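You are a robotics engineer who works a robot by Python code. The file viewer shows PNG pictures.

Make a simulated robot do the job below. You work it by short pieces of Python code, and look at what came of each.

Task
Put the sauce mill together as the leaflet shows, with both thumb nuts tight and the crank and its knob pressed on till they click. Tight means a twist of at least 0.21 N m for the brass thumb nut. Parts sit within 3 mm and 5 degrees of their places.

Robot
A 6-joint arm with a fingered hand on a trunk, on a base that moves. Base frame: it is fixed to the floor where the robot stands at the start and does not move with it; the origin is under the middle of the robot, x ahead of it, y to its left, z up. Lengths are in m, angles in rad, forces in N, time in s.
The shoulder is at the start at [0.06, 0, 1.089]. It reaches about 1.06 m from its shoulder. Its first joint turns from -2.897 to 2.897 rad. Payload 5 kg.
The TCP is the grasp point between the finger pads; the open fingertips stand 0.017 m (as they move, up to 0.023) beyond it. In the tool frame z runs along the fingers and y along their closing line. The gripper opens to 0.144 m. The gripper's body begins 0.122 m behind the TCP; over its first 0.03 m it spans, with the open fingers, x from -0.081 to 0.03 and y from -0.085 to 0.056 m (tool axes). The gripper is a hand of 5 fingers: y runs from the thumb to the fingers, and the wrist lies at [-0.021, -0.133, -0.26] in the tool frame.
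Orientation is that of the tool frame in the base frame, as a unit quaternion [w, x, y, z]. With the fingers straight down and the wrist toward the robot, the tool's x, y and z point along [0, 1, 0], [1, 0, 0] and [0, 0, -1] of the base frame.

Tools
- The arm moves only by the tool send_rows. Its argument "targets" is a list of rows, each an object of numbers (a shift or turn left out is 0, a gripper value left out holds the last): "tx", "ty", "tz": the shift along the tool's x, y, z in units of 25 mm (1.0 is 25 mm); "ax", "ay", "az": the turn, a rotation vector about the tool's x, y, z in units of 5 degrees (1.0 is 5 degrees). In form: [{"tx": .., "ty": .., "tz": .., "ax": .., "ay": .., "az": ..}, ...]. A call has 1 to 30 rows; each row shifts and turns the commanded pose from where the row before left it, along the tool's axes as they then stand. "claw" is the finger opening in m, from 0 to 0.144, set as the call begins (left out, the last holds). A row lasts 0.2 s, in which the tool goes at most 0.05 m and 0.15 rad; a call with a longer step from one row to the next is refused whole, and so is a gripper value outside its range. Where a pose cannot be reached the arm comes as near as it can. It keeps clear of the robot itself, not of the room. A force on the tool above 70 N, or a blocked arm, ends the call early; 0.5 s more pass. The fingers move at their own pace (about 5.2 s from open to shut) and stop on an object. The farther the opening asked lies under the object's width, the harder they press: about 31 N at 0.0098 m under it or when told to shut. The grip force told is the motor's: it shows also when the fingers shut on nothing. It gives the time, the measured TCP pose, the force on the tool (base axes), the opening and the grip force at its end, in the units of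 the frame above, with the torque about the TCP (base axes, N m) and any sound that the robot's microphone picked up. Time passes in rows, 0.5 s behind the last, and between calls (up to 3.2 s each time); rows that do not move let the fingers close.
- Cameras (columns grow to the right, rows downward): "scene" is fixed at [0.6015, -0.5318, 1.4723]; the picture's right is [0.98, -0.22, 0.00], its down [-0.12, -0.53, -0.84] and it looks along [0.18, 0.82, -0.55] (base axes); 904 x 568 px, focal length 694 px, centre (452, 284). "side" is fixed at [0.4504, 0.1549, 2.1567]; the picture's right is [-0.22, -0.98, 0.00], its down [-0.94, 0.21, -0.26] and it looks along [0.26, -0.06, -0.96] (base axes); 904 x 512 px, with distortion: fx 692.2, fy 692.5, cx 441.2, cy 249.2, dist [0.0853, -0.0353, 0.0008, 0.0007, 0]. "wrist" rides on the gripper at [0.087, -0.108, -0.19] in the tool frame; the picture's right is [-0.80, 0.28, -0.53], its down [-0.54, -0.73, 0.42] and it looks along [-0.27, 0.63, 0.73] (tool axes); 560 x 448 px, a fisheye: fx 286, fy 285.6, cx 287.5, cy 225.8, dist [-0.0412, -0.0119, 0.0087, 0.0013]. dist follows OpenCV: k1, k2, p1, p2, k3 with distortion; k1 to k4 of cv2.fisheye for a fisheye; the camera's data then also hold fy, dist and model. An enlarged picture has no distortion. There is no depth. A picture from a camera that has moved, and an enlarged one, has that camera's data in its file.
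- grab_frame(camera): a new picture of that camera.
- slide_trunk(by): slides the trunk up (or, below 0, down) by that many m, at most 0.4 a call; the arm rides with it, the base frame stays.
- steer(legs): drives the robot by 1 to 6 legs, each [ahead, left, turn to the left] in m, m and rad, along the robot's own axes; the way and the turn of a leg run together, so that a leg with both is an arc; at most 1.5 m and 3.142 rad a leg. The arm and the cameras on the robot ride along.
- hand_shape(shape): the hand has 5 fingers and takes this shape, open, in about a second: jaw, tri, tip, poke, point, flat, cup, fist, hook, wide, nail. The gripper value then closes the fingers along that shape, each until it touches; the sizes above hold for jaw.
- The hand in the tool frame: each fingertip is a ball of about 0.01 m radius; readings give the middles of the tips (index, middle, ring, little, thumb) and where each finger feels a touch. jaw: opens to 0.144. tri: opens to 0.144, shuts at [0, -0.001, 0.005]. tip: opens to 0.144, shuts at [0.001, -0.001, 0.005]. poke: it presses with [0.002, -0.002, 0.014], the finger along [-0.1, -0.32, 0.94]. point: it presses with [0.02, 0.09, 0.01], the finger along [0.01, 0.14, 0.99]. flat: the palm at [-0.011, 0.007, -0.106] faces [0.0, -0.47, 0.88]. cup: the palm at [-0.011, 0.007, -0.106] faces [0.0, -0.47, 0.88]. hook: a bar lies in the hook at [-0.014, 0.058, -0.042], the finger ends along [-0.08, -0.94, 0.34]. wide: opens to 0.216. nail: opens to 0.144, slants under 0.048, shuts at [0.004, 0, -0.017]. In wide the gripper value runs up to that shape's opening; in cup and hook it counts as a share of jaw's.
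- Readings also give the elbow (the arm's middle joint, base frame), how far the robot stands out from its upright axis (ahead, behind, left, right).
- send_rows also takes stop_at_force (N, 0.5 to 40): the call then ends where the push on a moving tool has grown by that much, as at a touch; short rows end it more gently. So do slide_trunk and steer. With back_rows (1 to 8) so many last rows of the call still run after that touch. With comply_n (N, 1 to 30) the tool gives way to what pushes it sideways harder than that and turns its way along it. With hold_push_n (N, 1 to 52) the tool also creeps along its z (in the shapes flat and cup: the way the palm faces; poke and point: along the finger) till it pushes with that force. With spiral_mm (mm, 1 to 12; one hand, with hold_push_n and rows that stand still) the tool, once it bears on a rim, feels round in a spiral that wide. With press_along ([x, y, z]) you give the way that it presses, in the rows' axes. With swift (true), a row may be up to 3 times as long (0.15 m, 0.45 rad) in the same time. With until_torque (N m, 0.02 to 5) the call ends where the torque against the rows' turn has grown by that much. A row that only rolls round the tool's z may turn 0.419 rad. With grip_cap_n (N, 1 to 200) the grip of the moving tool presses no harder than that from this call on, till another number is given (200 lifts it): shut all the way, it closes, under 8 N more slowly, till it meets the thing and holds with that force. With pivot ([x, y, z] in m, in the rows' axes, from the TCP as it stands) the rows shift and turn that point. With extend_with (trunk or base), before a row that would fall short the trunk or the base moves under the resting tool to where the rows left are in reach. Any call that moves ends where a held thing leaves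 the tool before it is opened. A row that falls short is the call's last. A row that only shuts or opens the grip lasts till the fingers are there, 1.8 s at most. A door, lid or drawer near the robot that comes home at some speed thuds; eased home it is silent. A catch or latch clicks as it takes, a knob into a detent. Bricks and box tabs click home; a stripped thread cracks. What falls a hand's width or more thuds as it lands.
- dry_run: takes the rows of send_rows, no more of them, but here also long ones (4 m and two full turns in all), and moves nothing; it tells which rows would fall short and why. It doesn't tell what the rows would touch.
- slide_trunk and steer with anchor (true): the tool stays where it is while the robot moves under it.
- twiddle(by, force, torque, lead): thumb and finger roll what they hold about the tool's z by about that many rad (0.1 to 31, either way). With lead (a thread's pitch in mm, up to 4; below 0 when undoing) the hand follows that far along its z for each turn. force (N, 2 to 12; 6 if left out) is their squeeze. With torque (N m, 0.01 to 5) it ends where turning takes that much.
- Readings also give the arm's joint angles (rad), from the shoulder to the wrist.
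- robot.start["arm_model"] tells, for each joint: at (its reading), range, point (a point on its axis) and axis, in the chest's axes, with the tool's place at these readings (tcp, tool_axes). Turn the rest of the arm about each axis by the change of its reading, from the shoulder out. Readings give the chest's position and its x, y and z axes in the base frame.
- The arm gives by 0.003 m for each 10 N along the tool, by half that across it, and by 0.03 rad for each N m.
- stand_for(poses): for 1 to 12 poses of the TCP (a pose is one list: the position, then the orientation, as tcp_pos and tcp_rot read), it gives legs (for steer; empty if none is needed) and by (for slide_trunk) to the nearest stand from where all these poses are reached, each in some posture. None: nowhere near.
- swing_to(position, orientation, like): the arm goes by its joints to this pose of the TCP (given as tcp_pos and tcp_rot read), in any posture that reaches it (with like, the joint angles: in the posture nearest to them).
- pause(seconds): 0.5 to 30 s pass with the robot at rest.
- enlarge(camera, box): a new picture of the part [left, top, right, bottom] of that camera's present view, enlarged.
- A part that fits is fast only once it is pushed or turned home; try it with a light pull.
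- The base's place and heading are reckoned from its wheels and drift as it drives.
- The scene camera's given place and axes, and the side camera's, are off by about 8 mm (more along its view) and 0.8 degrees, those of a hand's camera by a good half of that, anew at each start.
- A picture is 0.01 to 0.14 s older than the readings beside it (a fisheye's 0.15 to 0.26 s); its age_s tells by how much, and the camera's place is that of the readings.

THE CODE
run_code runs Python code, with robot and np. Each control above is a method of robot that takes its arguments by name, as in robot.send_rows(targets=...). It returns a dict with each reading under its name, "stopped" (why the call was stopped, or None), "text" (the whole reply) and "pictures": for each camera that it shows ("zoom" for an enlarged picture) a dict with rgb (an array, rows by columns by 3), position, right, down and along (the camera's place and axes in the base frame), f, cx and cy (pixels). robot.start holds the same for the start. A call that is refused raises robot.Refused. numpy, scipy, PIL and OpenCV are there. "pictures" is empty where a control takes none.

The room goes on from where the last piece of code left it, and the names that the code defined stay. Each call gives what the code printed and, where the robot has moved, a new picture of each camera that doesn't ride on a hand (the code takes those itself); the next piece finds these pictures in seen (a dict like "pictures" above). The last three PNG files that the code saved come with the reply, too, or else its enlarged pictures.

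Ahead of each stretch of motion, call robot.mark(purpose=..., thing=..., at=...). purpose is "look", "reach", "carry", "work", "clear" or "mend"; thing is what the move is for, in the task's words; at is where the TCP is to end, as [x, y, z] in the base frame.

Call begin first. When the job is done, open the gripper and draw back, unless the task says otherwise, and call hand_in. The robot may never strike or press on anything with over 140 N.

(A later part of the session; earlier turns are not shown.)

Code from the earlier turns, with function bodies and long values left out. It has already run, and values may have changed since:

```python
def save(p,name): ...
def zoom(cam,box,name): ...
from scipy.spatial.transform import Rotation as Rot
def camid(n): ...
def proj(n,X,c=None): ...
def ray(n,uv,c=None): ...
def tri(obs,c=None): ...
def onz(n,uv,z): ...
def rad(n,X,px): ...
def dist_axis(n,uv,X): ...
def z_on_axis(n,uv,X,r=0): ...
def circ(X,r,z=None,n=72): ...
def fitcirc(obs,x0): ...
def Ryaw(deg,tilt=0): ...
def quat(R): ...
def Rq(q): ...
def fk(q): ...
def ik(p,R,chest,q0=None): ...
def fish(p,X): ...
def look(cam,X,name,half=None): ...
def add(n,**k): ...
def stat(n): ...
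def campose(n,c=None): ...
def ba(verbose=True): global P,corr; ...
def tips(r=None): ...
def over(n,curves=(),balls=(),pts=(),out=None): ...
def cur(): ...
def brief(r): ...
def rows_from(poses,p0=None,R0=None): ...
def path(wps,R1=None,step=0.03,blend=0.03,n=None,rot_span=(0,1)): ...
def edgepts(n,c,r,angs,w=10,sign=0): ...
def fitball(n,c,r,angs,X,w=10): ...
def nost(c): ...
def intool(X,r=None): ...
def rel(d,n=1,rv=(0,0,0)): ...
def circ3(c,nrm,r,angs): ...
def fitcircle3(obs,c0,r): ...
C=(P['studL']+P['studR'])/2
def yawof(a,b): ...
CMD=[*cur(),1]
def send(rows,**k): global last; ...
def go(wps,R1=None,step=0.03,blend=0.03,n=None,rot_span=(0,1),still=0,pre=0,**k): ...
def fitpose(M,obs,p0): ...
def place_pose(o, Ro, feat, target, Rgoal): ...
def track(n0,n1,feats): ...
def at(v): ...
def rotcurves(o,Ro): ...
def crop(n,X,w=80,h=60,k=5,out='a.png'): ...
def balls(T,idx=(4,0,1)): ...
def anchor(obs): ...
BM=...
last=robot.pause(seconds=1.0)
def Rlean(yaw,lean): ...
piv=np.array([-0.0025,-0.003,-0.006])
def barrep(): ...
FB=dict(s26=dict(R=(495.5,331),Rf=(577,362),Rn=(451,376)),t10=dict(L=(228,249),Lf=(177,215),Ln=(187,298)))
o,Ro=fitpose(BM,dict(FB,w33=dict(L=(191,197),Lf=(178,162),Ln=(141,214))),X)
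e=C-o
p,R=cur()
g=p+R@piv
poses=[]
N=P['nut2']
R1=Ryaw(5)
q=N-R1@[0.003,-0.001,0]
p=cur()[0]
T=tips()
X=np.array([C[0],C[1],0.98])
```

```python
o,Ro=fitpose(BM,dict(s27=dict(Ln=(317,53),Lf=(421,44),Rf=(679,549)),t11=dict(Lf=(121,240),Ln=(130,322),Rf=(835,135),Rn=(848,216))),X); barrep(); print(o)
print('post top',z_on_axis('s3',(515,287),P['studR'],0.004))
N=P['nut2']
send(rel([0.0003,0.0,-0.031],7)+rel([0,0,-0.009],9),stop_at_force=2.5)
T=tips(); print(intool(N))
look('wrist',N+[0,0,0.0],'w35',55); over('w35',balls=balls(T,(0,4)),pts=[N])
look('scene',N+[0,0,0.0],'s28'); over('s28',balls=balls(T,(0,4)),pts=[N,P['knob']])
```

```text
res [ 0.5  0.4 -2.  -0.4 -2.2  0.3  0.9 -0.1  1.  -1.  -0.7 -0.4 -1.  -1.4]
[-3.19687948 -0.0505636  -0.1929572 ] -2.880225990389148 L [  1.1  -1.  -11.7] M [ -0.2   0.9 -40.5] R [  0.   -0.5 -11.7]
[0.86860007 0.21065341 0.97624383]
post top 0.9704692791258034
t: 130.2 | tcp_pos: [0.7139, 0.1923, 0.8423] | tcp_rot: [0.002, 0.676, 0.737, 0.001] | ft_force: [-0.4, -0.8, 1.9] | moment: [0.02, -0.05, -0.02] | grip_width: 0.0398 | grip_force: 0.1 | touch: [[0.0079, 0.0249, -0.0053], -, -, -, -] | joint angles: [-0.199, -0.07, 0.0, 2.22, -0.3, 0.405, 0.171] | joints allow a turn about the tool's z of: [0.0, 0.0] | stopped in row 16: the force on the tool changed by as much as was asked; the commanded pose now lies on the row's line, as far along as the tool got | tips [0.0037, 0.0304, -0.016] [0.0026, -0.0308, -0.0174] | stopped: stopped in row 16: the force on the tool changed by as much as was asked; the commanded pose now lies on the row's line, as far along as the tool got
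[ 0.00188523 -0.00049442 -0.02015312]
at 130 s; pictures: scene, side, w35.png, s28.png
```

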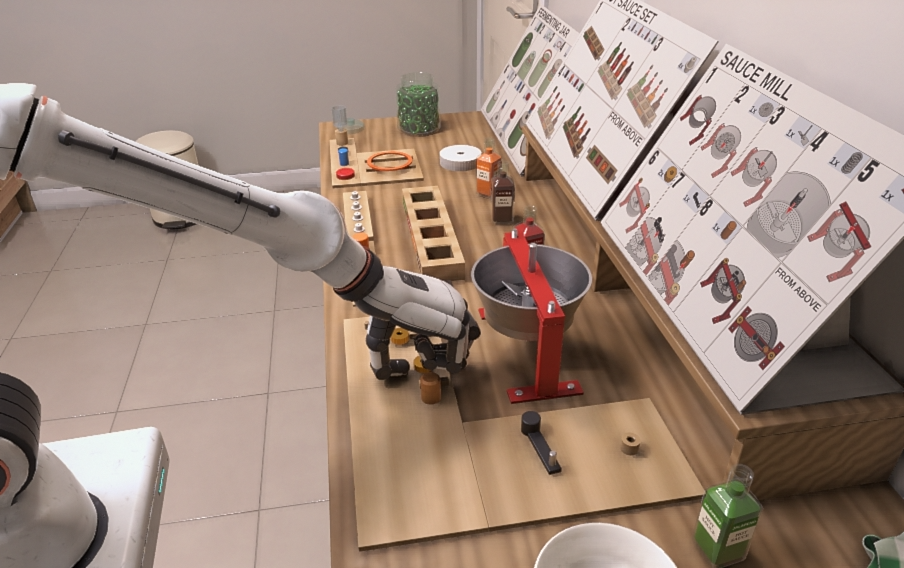

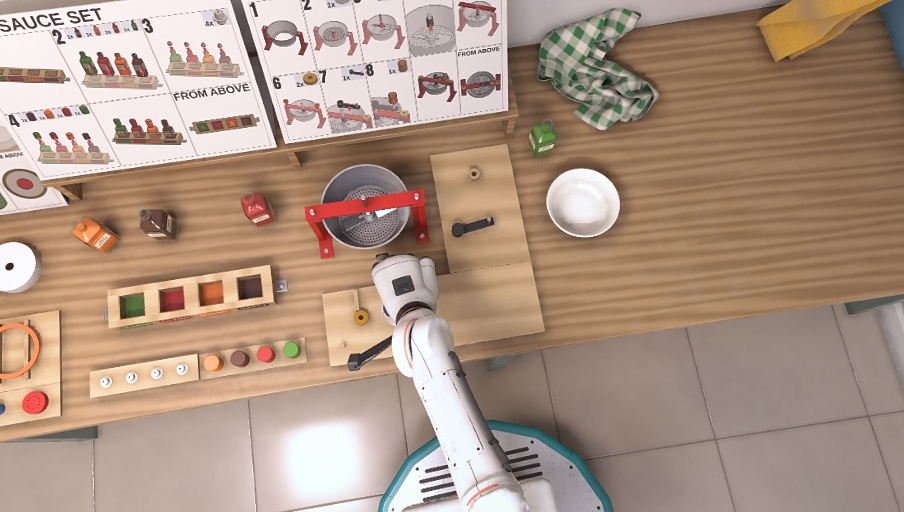

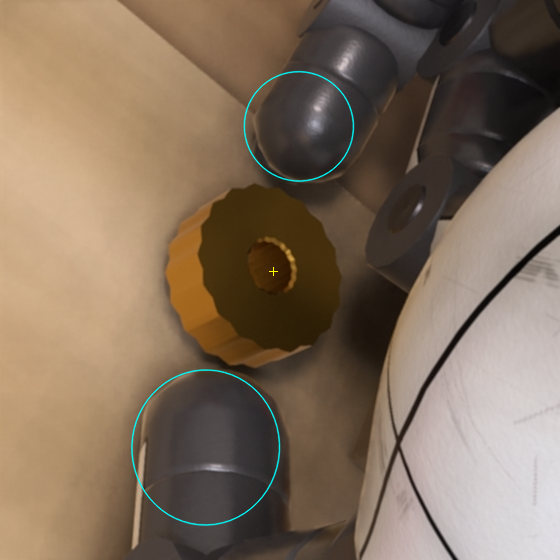

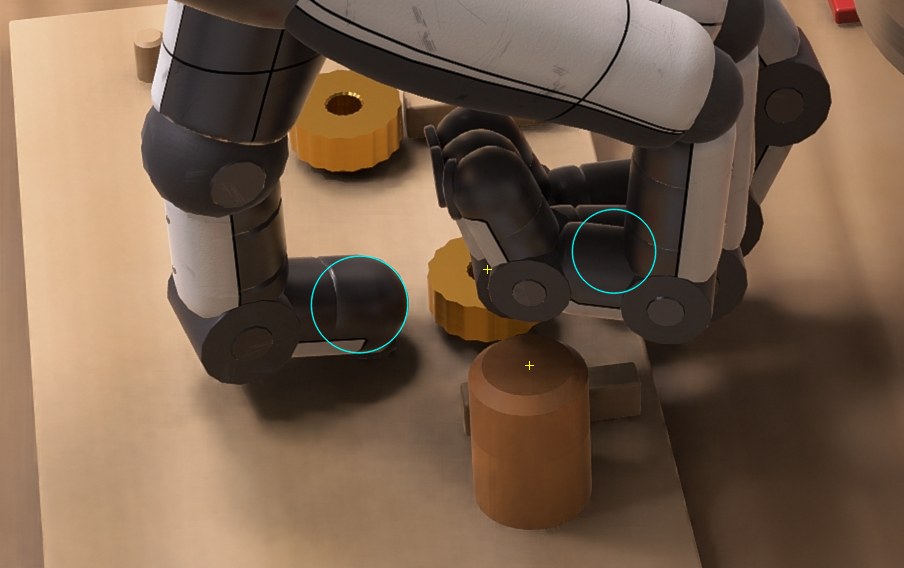

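```python
send([{}],claw=0.0,grip_cap_n=6)
SR=P['studR']
robot.mark(purpose='carry',thing='thumb nut',at=[SR[0],SR[1]-0.003,0.98])
if last.get('touch'):
    send(rel([0,0,0.004],1)+rel([0,0,0.024],3)+[{}])
T=tips(); X=at([0.003,-0.001,-0.017])
look('wrist',X,'w35'); over('w35',balls=balls(T,(0,4)))
look('scene',X,'s28'); over('s28',balls=balls(T,(0,4)))
```

```text
t: 132.4 | tcp_pos: [0.714, 0.1917, 0.8422] | tcp_rot: [0.002, 0.676, 0.737, 0.0] | ft_force: [-0.9, -1.3, 2.1] | mean force: [0.11, -0.17, 0.95] | moment: [-0.01, -0.04, 0.02] | grip_width: 0.0227 | grip_force: 5.9 | touch: [[0.0058, 0.0125, -0.0149], -, -, -, [0.0025, -0.0154, -0.0174]] | joint angles: [-0.201, -0.066, 0.0, 2.218, -0.304, 0.405, 0.173] | joints allow a turn about the tool's z of: [0.0, 0.0] | tips [0.0042, 0.0201, -0.0154] [0.0027, -0.0241, -0.018] | stopped: None
t: 133.6 | tcp_pos: [0.7144, 0.1927, 0.8714] | tcp_rot: [0.002, 0.676, 0.737, 0.0] | ft_force: [0.5, 0.1, -0.5] | moment: [-0.03, -0.03, 0.01] | grip_width: 0.0221 | grip_force: 6.0 | touch: [[0.0046, 0.0136, -0.0162], -, -, -, [0.0026, -0.0147, -0.0179]] | joint angles: [-0.201, -0.106, 0.0, 2.18, -0.295, 0.494, 0.117] | joints allow a turn about the tool's z of: [0.0, 0.0] | tips [0.0042, 0.0201, -0.0154] [0.0027, -0.0241, -0.018] | stopped: None
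at 134 s; pictures: scene, side, w35.png, s28.png
```

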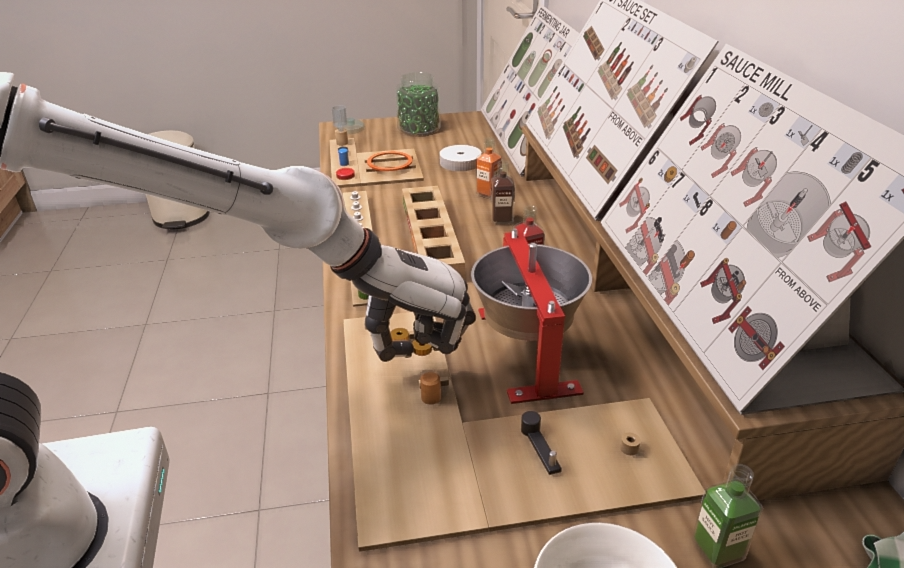

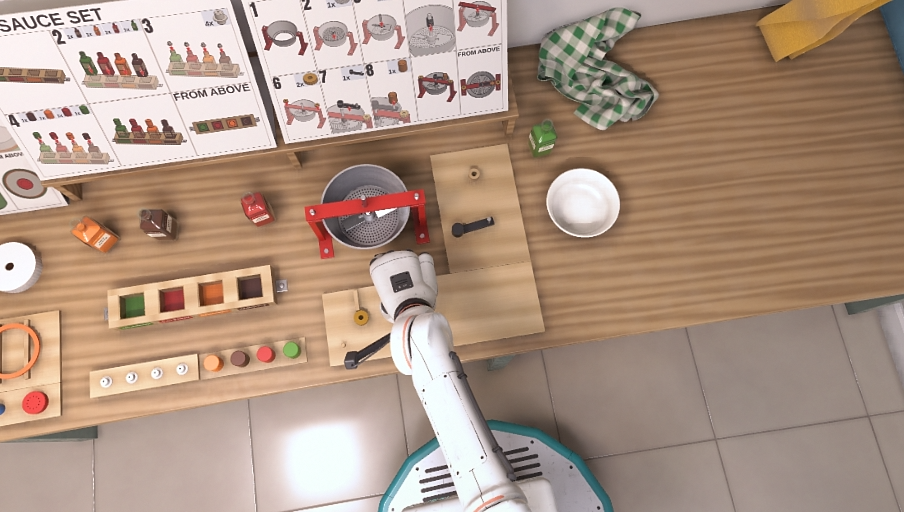

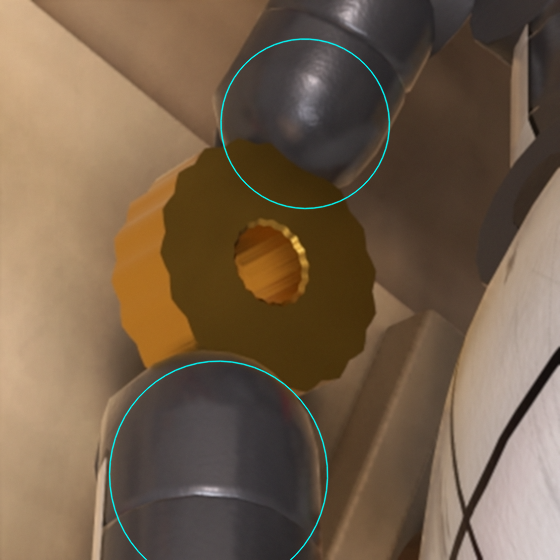

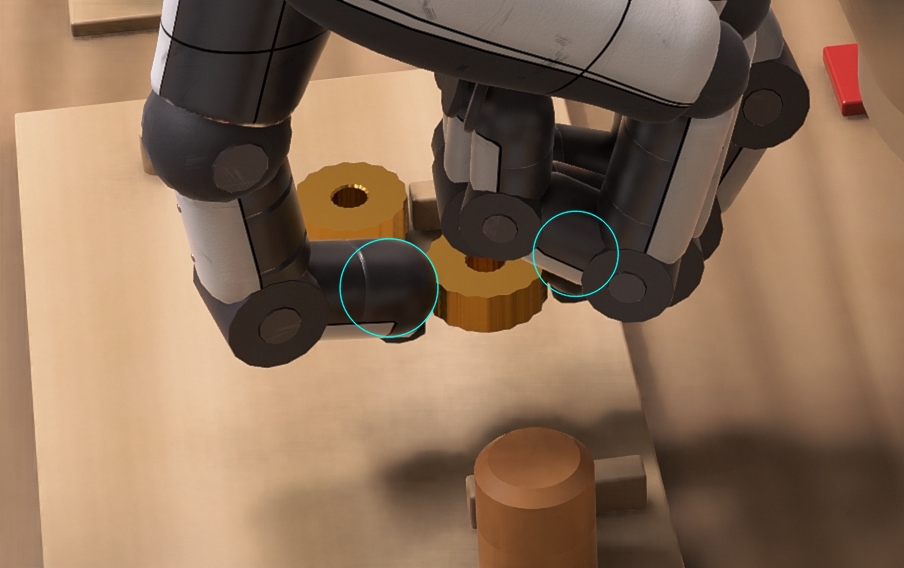

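```python
nt=intool(tri(dict(w35=(271,261),s28=(485,258)))); print(nt)
R1=Ryaw(10); q=SR+[0,0,0.0143+0.007]-R1@nt; p=cur()[0]
go([[p[0],p[1]-0.01,1.02],[q[0],q[1],1.02],q],R1,step=0.028,blend=0.03,still=2)
X=at(nt)
look('wrist',X-[0,0,0.012],'w36',50); over('w36',pts=[SR])
look('scene',X-[0,0,0.01],'s29'); over('s29',pts=[SR])
```

```text
[ 0.00478771 -0.00071918 -0.01911107]
t: 137.7 | tcp_pos: [0.8668, 0.1127, 0.9907] | tcp_rot: [-0.001, 0.642, 0.767, -0.001] | ft_force: [1.1, 0.5, -0.5] | mean force: [0.1, -0.1, -0.2] | moment: [-0.02, -0.02, 0.0] | grip_width: 0.0219 | grip_force: 5.8 | touch: [[0.0047, 0.0121, -0.0166], -, -, -, [0.0028, -0.016, -0.0167]] | joint angles: [0.028, 0.225, 0.0, 1.499, -0.068, 0.92, -0.532] | joints allow a turn about the tool's z of: [1.92, -1.396] | tips [0.0042, 0.0201, -0.0154] [0.0038, -0.0248, -0.0171] | stopped: None
at 138 s; pictures: scene, side, w36.png, s29.png
```

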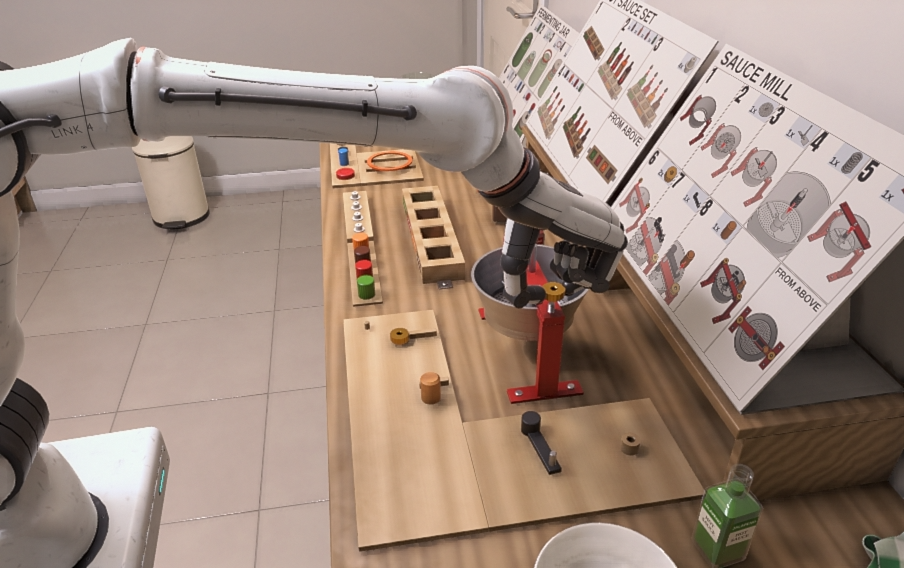

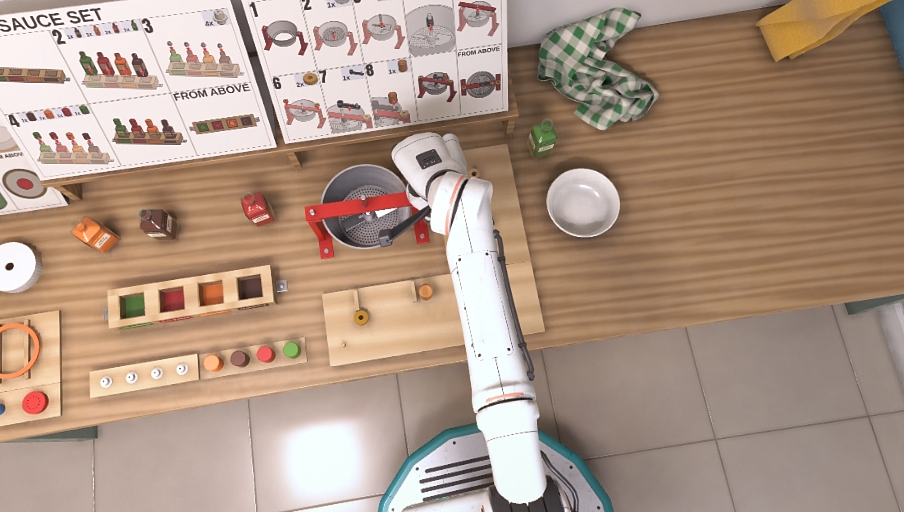

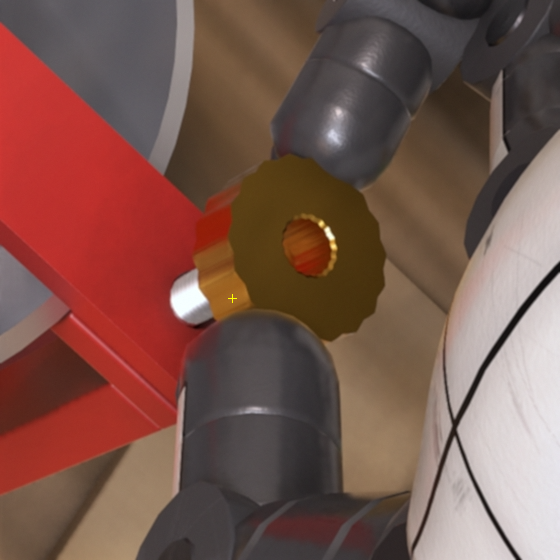

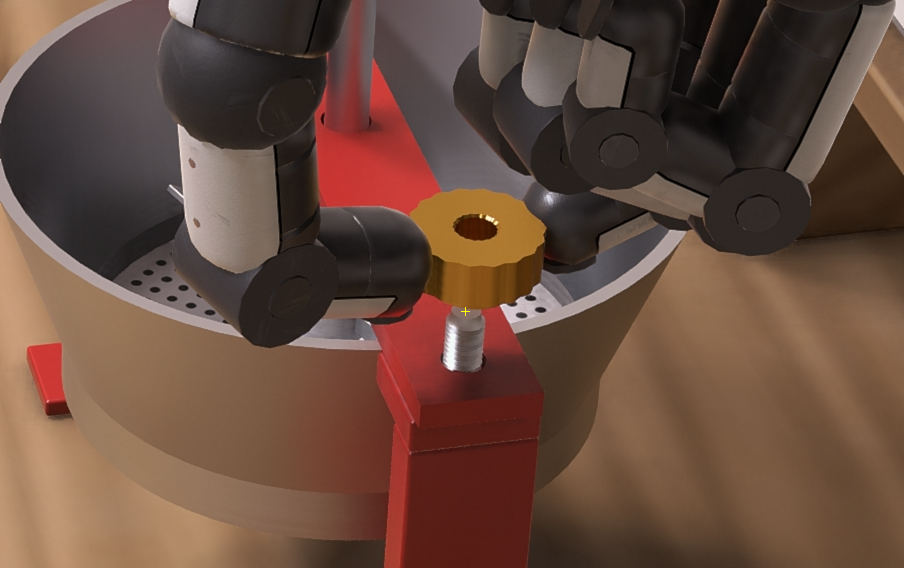

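```python
BO,BR=o.copy(),Ro.copy()
def barcurve(): return np.array([BO+BR@BM[k] for k in ('Lf','Ln','Rn','Rf','Lf')])
def nutfit(obs_c,rim,S_):
    a=tri(obs_c); x,f=fitcircle3(rim,a,0.0138)
    print('hole',np.round((a-S_)*1000,1),'rim',np.round((x[:3]-S_)*1000,1),'tilt',np.round(np.degrees(x[3:]),1),f); return a,x
print(proj('w36',SR-[0,0,0.0117]))
a,x=nutfit(dict(w36=(310,245),s29=(475.5,227)),[('w36',u) for u in [(229,238),(291,154),(386,258),(331,341),(358,331),(243,178),(378,222),(248,305)]]+[('s29',u) for u in [(546,232),(470,267),(478,188),(413,209),(530,256),(527,204)]],SR)
cv=[circ3(x[:3]-d*np.array([x[3],x[4],1]),[x[3],x[4],1],0.0138,np.arange(0,361,10)) for d in (0,0.0096)]+[circ(SR,0.004,0.9762),circ(SR,0.004,0.987),barcurve(),circ(C,0.0806,0.9702)]
over('w36',curves=cv); over('s29',curves=cv)
```

```text
[194.25916131 316.95375691]
hole [ 1.8  0.7 20.6] rim [ 2.3  0.3 20.2] tilt [-3.  -0.5] [-0.5  0.8  0.3 -0.4  0.   0.6  0.4 -0.1 -1.   0.5 -0.1  1.2 -0.  -1.6]
at 138 s; pictures: w36.png, s29.png
```

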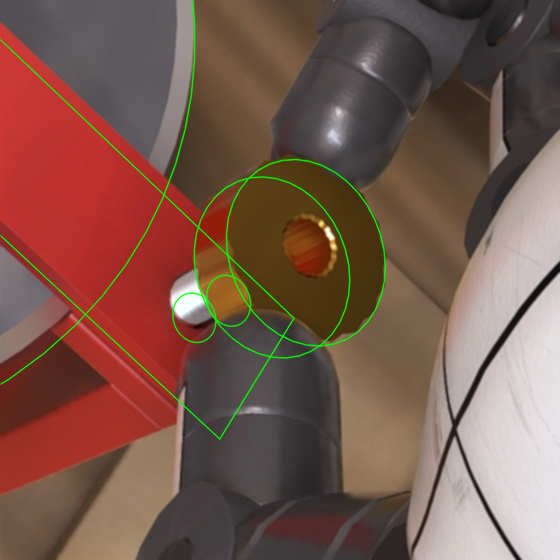

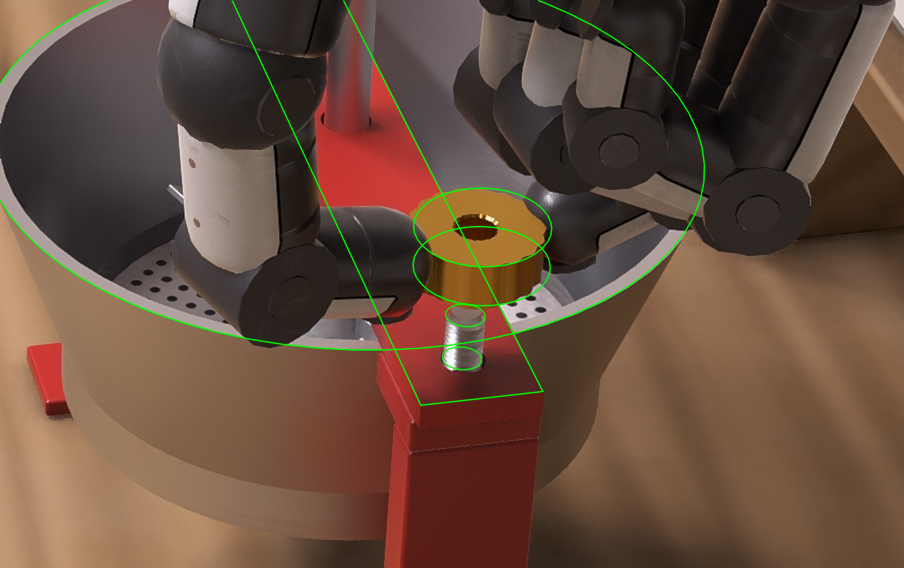

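```python
anchor([('w36',SR-[0,0,0.0117],(193,300))])
a,x=nutfit(dict(w36=(310,245),s29=(475.5,227)),[('w36',u) for u in [(229,238),(291,154),(386,258),(331,341),(358,331),(243,178),(378,222),(248,305)]]+[('s29',u) for u in [(546,232),(470,267),(478,188),(413,209),(530,256),(527,204)]],SR)
cv=[circ3(x[:3]-d*np.array([x[3],x[4],1]),[x[3],x[4],1],0.0138,np.arange(0,361,10)) for d in (0,0.0096)]+[circ(SR,0.004,0.9762),circ(SR,0.004,0.987),barcurve(),circ(C,0.0806,0.9702)]
over('w36',curves=cv); over('s29',curves=cv); crop('s29',SR+[0,0,0.008],90,80,4)
```

```text
anchor [ 0.2  2.1 -0.5 -2.1  0.2 -0.1] [0.  0.3]
hole [ 0.4 -0.8 21.1] rim [ 0.4 -0.9 21. ] tilt [-1.8 -1.3] [-0.   0.   0.   0.1  0.3  0.3 -0.   0.8  0.3 -0.2  0.2 -0.   0.3 -0.1]
crop origin 378 199 pt [467.73107778 278.66250463]
at 138 s; pictures: w36.png, s29.png, a.png
```

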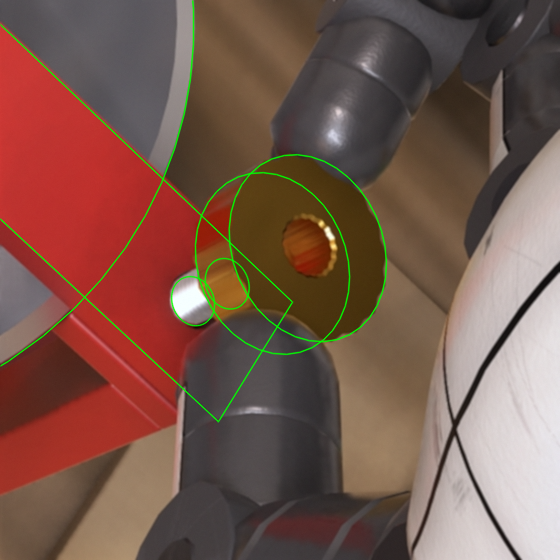

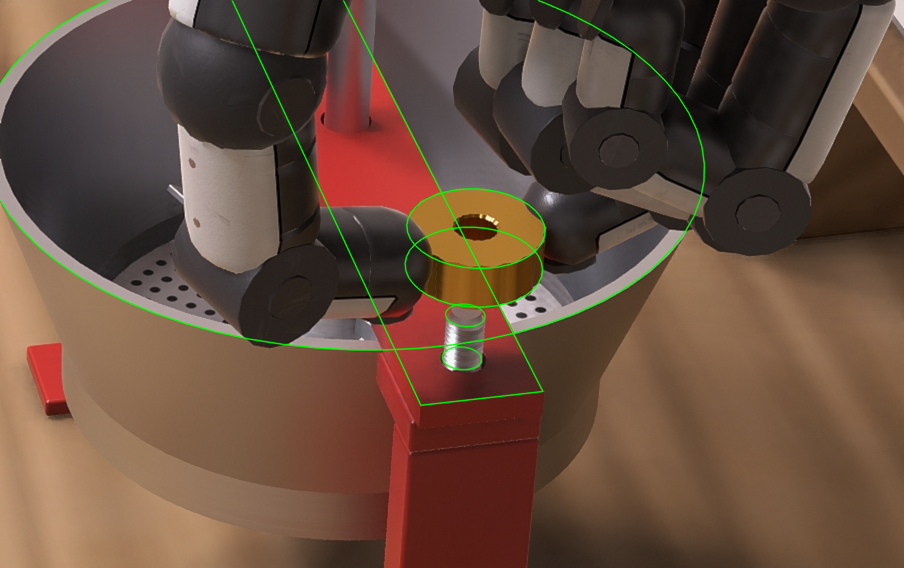

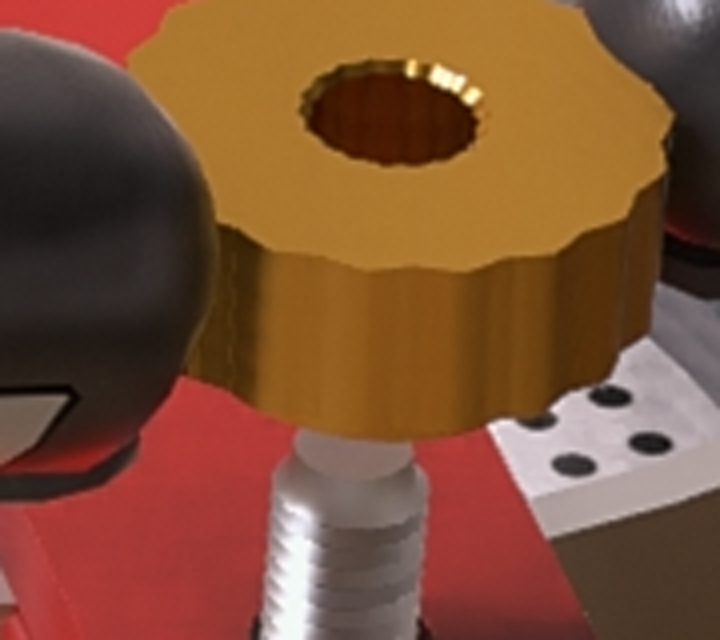

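```python
z0=cur()[0][2]
send(rel([-0.0009,0.0005,-0.004],2,rv=[-0.012,0.022,0])+rel([0,0,-0.011],13),stop_at_force=2.5)
print(z0-cur()[0][2]); X=SR+[0,0,0.008]
look('wrist',X,'w37',50); over('w37',pts=[SR])
look('scene',X,'s30'); over('s30',pts=[SR+[0,0,d] for d in (0,0.005,0.01,0.015)]); crop('s30',SR+[0,0,0.004],90,80,4)
```

```text
t: 140.5 | tcp_pos: [0.865, 0.1127, 0.9809] | tcp_rot: [-0.005, 0.643, 0.766, -0.011] | ft_force: [0.5, 0.8, 0.5] | moment: [0.01, 0.02, -0.03] | grip_width: 0.0221 | grip_force: 6.4 | touch: [[0.0058, 0.012, -0.0158], -, -, -, [0.0039, -0.0155, -0.017]] | joint angles: [0.024, 0.236, 0.0, 1.501, -0.087, 0.927, -0.524] | joints allow a turn about the tool's z of: [1.92, -1.396] | stopped in row 11: the force on the tool changed by as much as was asked; the commanded pose now lies on the row's line, as far along as the tool got | tips [0.0042, 0.0201, -0.0154] [0.0038, -0.0248, -0.0171] | stopped: stopped in row 11: the force on the tool changed by as much as was asked; the commanded pose now lies on the row's line, as far along as the tool got
0.009800000000000031
crop origin 388 200 pt [478.36422848 279.79474551]
at 140 s; pictures: scene, side, w37.png, s30.png, a.png
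```

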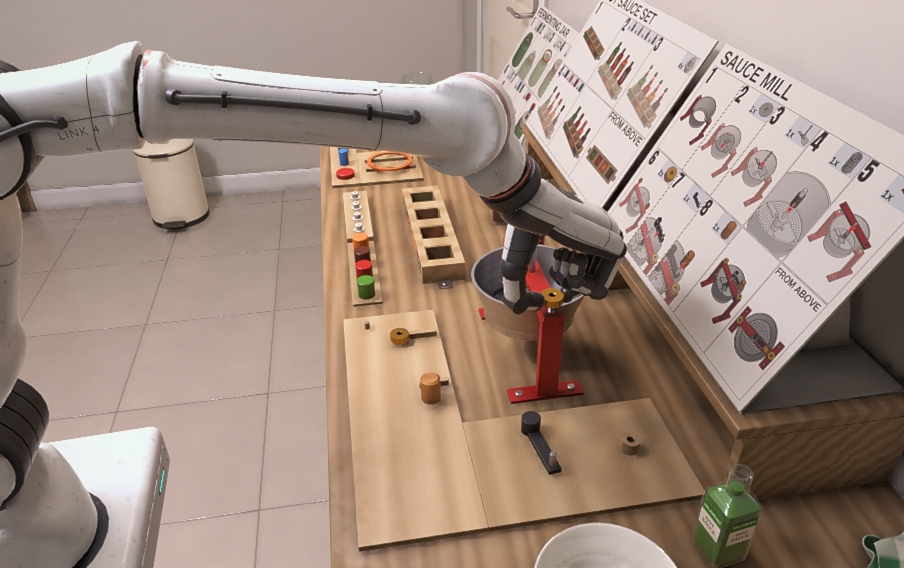

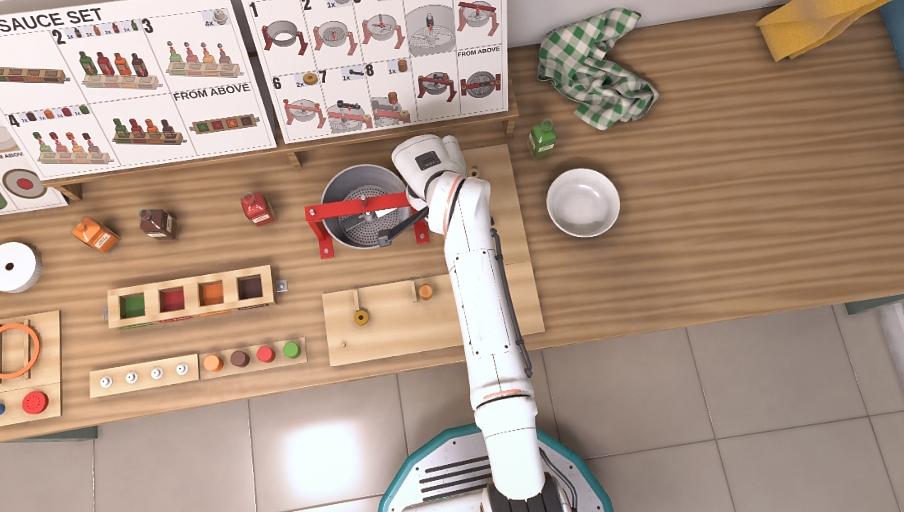

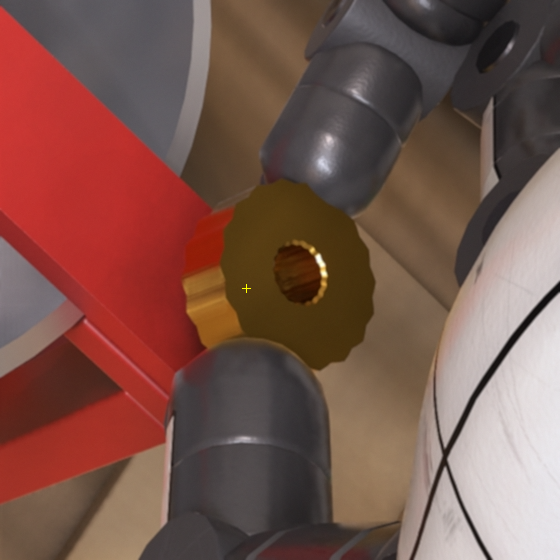

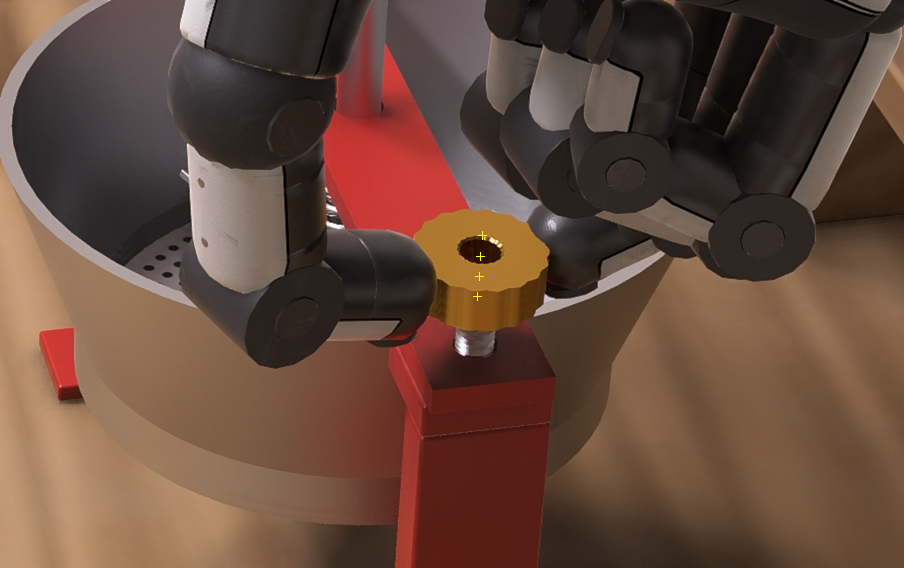

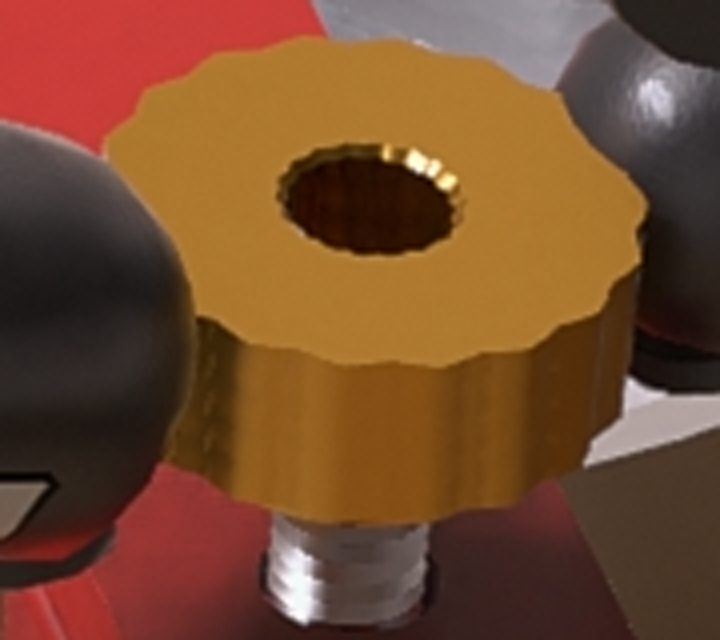

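```python
robot.mark(purpose='work',thing='thumb nut',at=list(cur()[0]-[0,0,0.009]))
last=robot.twiddle(by=6.28,force=6,torque=0.1,lead=1.25); print(last['text']); CMD[:]=[*cur(),1]
look('wrist',X,'w37',50); over('w37',pts=[SR])
look('scene',X,'s30'); over('s30',pts=[SR+[0,0,d] for d in (0,0.005,0.01,0.015)]); crop('s30',SR+[0,0,0.004],90,80,4)
```

```text
t: 161.0
tcp_pos: [0.8645, 0.112, 0.9793]
tcp_rot: [-0.005, 0.643, 0.766, -0.011]
ft_force: [-0.3, 0.1, 1.2]
moment: [0.0, 0.0, -0.02]
grip_width: 0.0301
grip_force: 0.1
shape: nail
fingertips: [[0.0084, 0.0249, -0.0163], [-0.0118, -0.0039, -0.0729], [-0.0351, -0.0081, -0.0845], [-0.051, -0.0096, -0.092], [-0.0022, -0.0278, -0.0168]]
joint angles: [0.024, 0.236, 0.0, 1.506, -0.086, 0.922, -0.524]
elbow: [0.3304, 0.0802, 1.2739]
trunk travel left (down, up): [-0.349, 0.241]
robot x, y, heading: [0.149, 0.0863, 0.0]
stands out: [0.798, 0.319, 0.319, 0.319]
chest position: [0.151, 0.0857, 0.9383]
chest axes: [[1.0, -0.0028, -0.0012], [0.0028, 1.0, -0.0004], [0.0012, 0.0004, 1.0]]
fingers rolled: 6.231
strokes: 10
crop origin 388 200 pt [478.36422848 279.79474551]
at 161 s; pictures: scene, side, w37.png, s30.png, a.png
```

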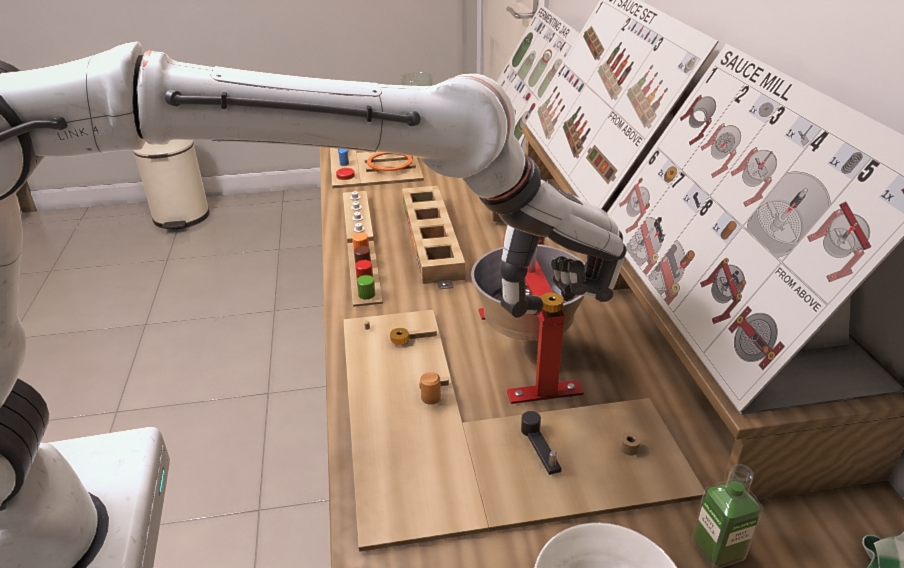

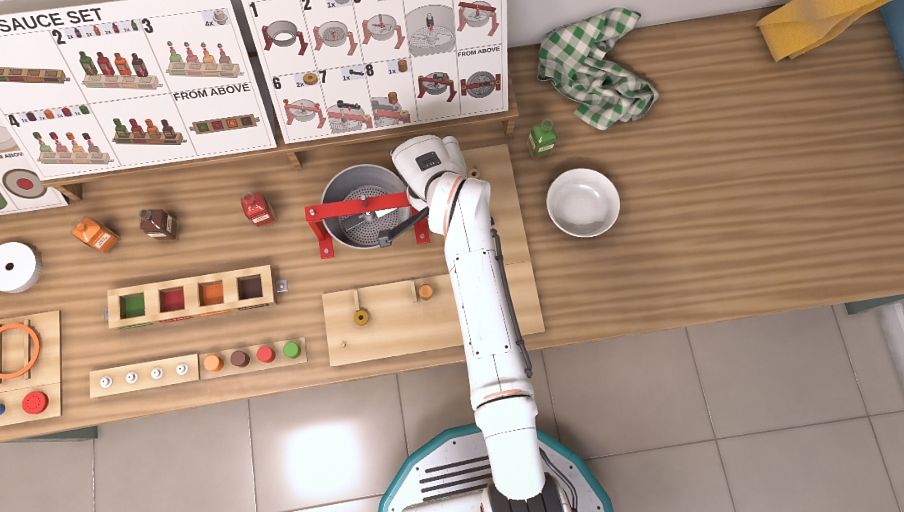

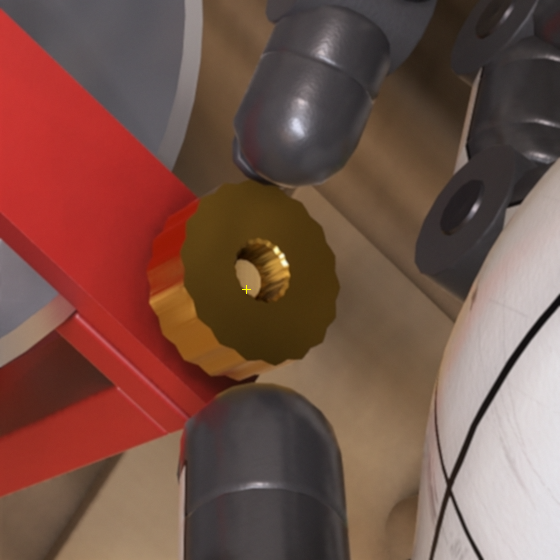

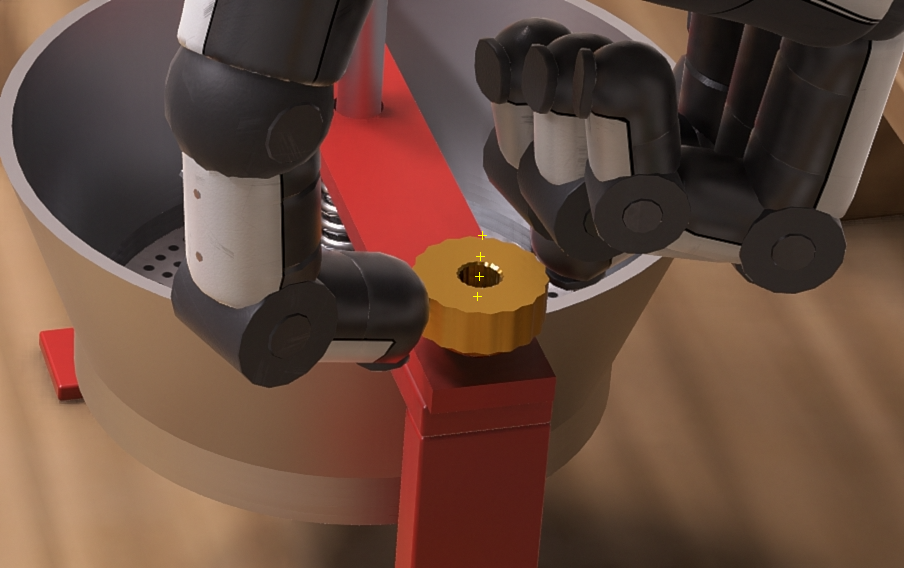

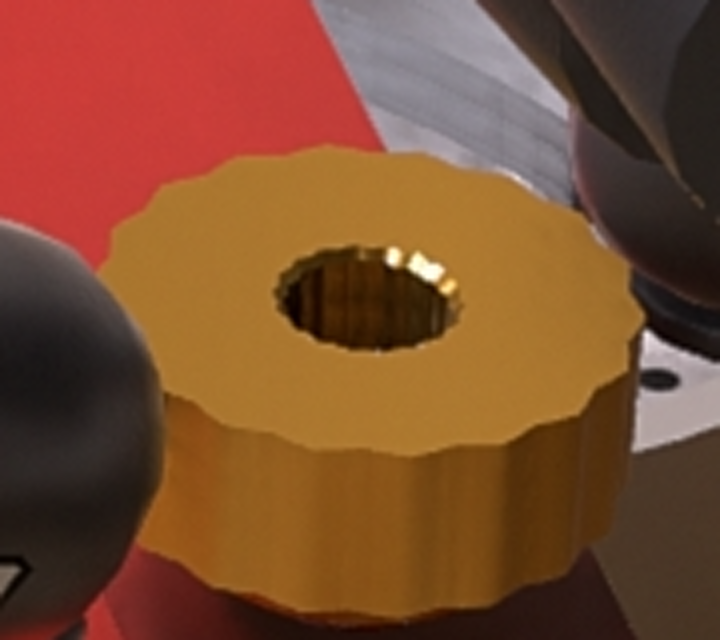

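```python
print(intool(SR+[0,0,0.003]))
send(rel([0.0006,0.0003,-0.005],3,rv=[0.012,-0.022,0]),claw=0.035,stop_at_force=4)
print(intool(SR+[0,0,0.003]))
last=robot.twiddle(by=9,force=6,torque=0.1,lead=1.25); print(last['text']); CMD[:]=[*cur(),1]
look('wrist',X,'w37',50); over('w37',pts=[SR])
look('scene',X,'s30'); over('s30',pts=[SR+[0,0,d] for d in (0,0.005,0.01,0.015)]); crop('s30',SR+[0,0,0.004],90,80,4)
```

```text
[ 0.0057415  -0.00040531 -0.01172173]
t: 162.0 | tcp_pos: [0.8655, 0.114, 0.9739] | tcp_rot: [-0.002, 0.642, 0.767, 0.001] | ft_force: [-0.4, -0.9, 0.2] | moment: [-0.02, 0.0, -0.05] | grip_width: 0.0358 | grip_force: 0.1 | joint angles: [0.028, 0.225, 0.0, 1.538, -0.049, 0.878, -0.529] | joints allow a turn about the tool's z of: [1.92, -1.571] | tips [0.003, 0.0291, -0.0162] [0.0029, -0.0287, -0.0179] | stopped: None
[ 0.00409935 -0.00147056 -0.01707133]
t: 196.7
tcp_pos: [0.864, 0.1135, 0.9725]
tcp_rot: [-0.001, 0.642, 0.767, 0.0]
ft_force: [0.8, 0.8, 0.1]
mean force: [1.13, -0.37, 0.12]
moment: [0.0, -0.02, 0.03]
grip_width: 0.0297
grip_force: 0.1
shape: nail
fingertips: [[0.0087, 0.0248, -0.0162], [-0.0121, -0.0032, -0.0725], [-0.0341, -0.0075, -0.0844], [-0.0517, -0.0103, -0.0923], [-0.0019, -0.0267, -0.0174]]
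joint angles: [0.03, 0.225, 0.0, 1.541, -0.045, 0.873, -0.529]
elbow: [0.3279, 0.0809, 1.2765]
trunk travel left (down, up): [-0.349, 0.241]
robot x, y, heading: [0.149, 0.0863, 0.0]
stands out: [0.797, 0.319, 0.319, 0.319]
chest position: [0.151, 0.0857, 0.9383]
chest axes: [[1.0, -0.0027, -0.0011], [0.0027, 1.0, -0.0004], [0.0012, 0.0004, 1.0]]
fingers rolled: 8.971
strokes: 16
crop origin 388 200 pt [478.36422848 279.79474551]
at 197 s; pictures: scene, side, w37.png, s30.png, a.png
```

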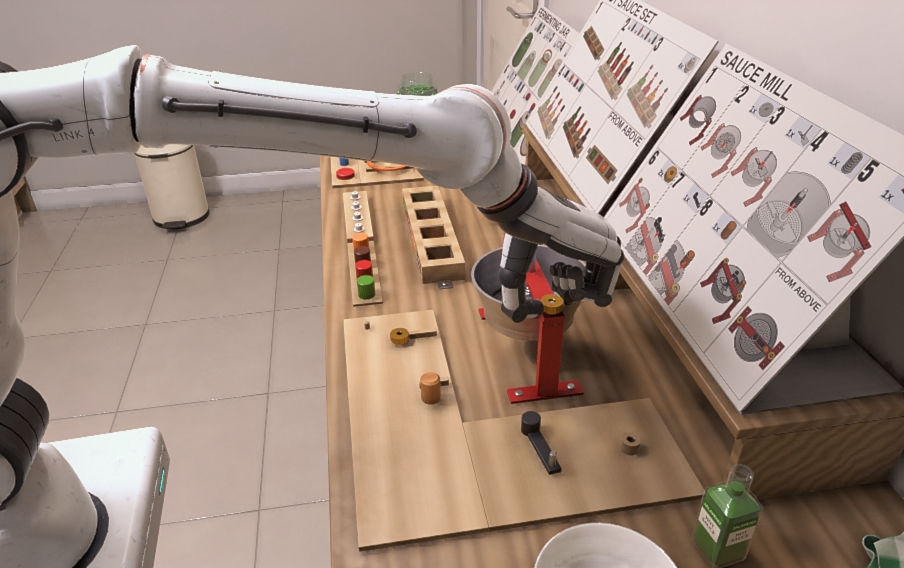

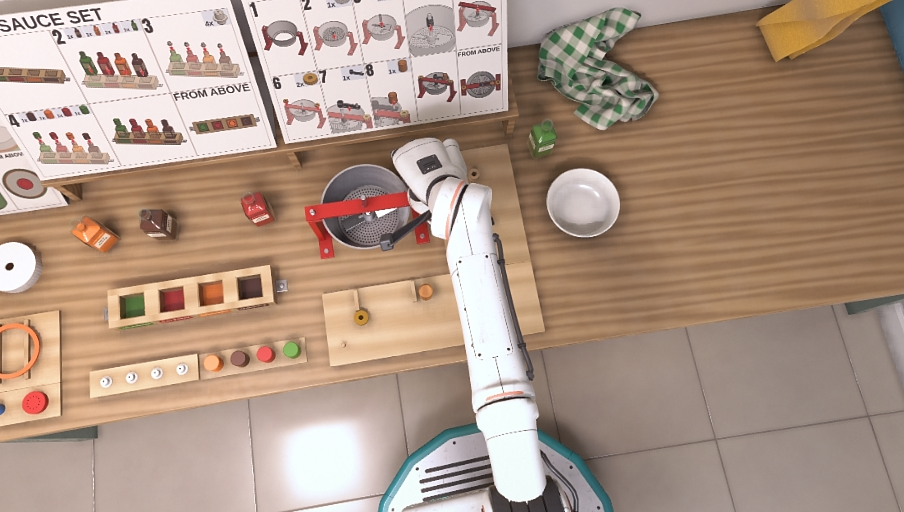

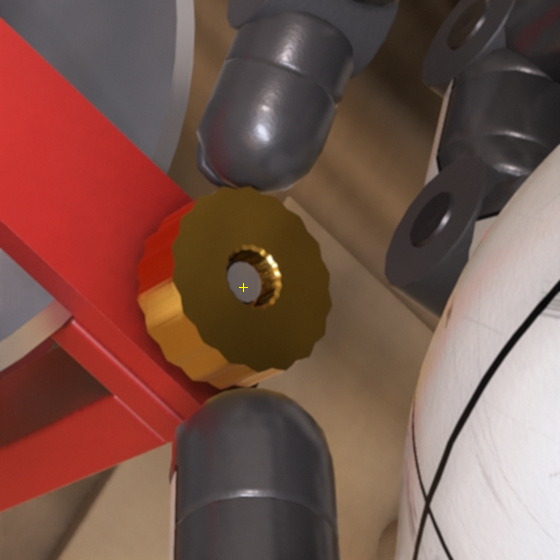

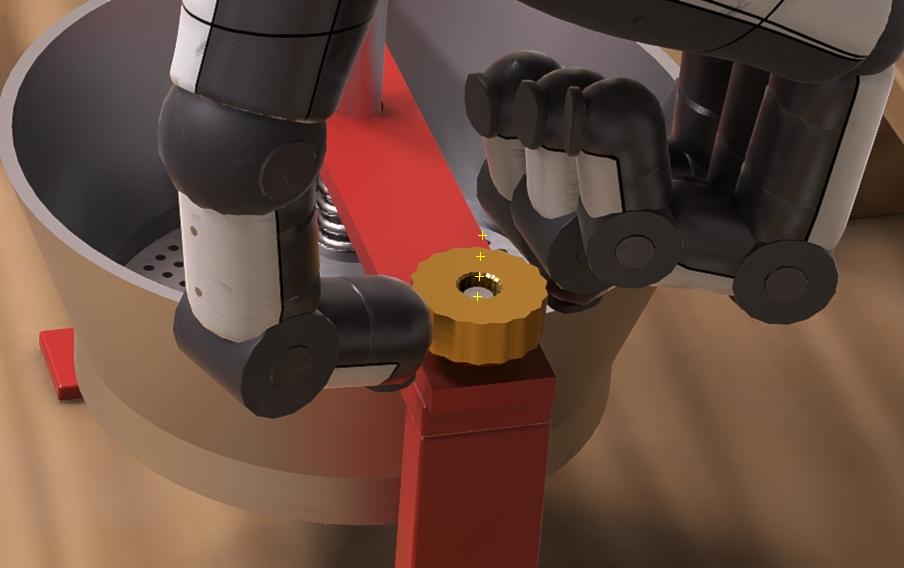

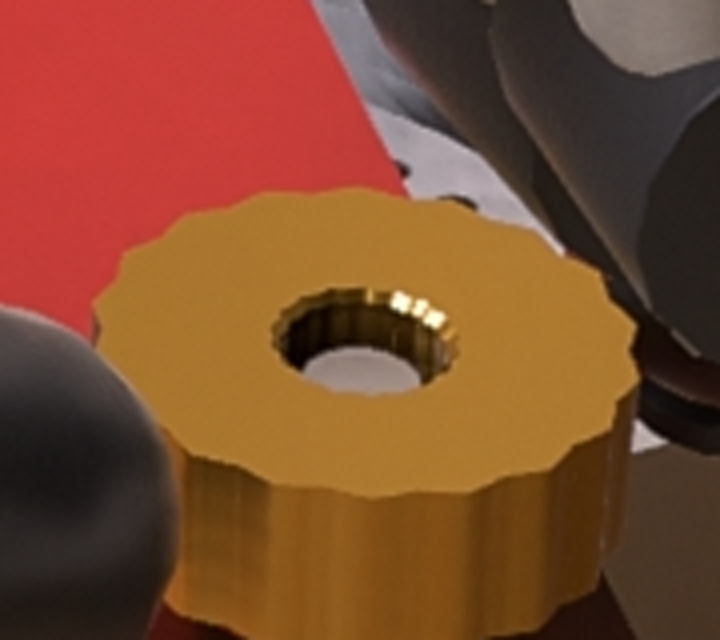

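```python
last=robot.twiddle(by=5,force=8,torque=0.28,lead=1.25); print(last['text']); CMD[:]=[*cur(),1]
look('wrist',X,'w37',50); over('w37',pts=[SR])
look('scene',X,'s30'); over('s30',pts=[SR+[0,0,d] for d in (0,0.005,0.01,0.015)]); crop('s30',SR+[0,0,0.004],90,80,4)
```

```text
t: 222.4
tcp_pos: [0.8631, 0.109, 0.9712]
tcp_rot: [0.0, 0.909, 0.417, 0.0]
ft_force: [-1.3, 0.7, 0.3]
mean force: [-2.76, -0.84, 0.06]
moment: [-0.01, 0.01, -0.02]
grip_width: 0.0332
grip_force: 0.0
shape: nail
fingertips: [[0.0034, 0.0256, -0.0158], [-0.0126, -0.0053, -0.0678], [-0.0352, -0.0107, -0.0823], [-0.0506, -0.011, -0.0891], [0.0037, -0.0278, -0.019]]
touch: [-, -, -, -, [0.0059, -0.0177, -0.0179]]
joint angles: [-0.176, 0.276, 0.0, 1.48, -0.908, 1.199, 0.773]
elbow: [0.3418, 0.1105, 1.2705]
trunk travel left (down, up): [-0.349, 0.241]
robot x, y, heading: [0.1491, 0.0864, 0.0]
stands out: [0.785, 0.319, 0.319, 0.319]
chest position: [0.151, 0.086, 0.9383]
chest axes: [[1.0, -0.0027, -0.0011], [0.0027, 1.0, -0.0006], [0.0011, 0.0006, 1.0]]
fingers rolled: 5.009
strokes: 8
crop origin 388 200 pt [478.36422848 279.79474551]
at 222 s; pictures: scene, side, w37.png, s30.png, a.png
```

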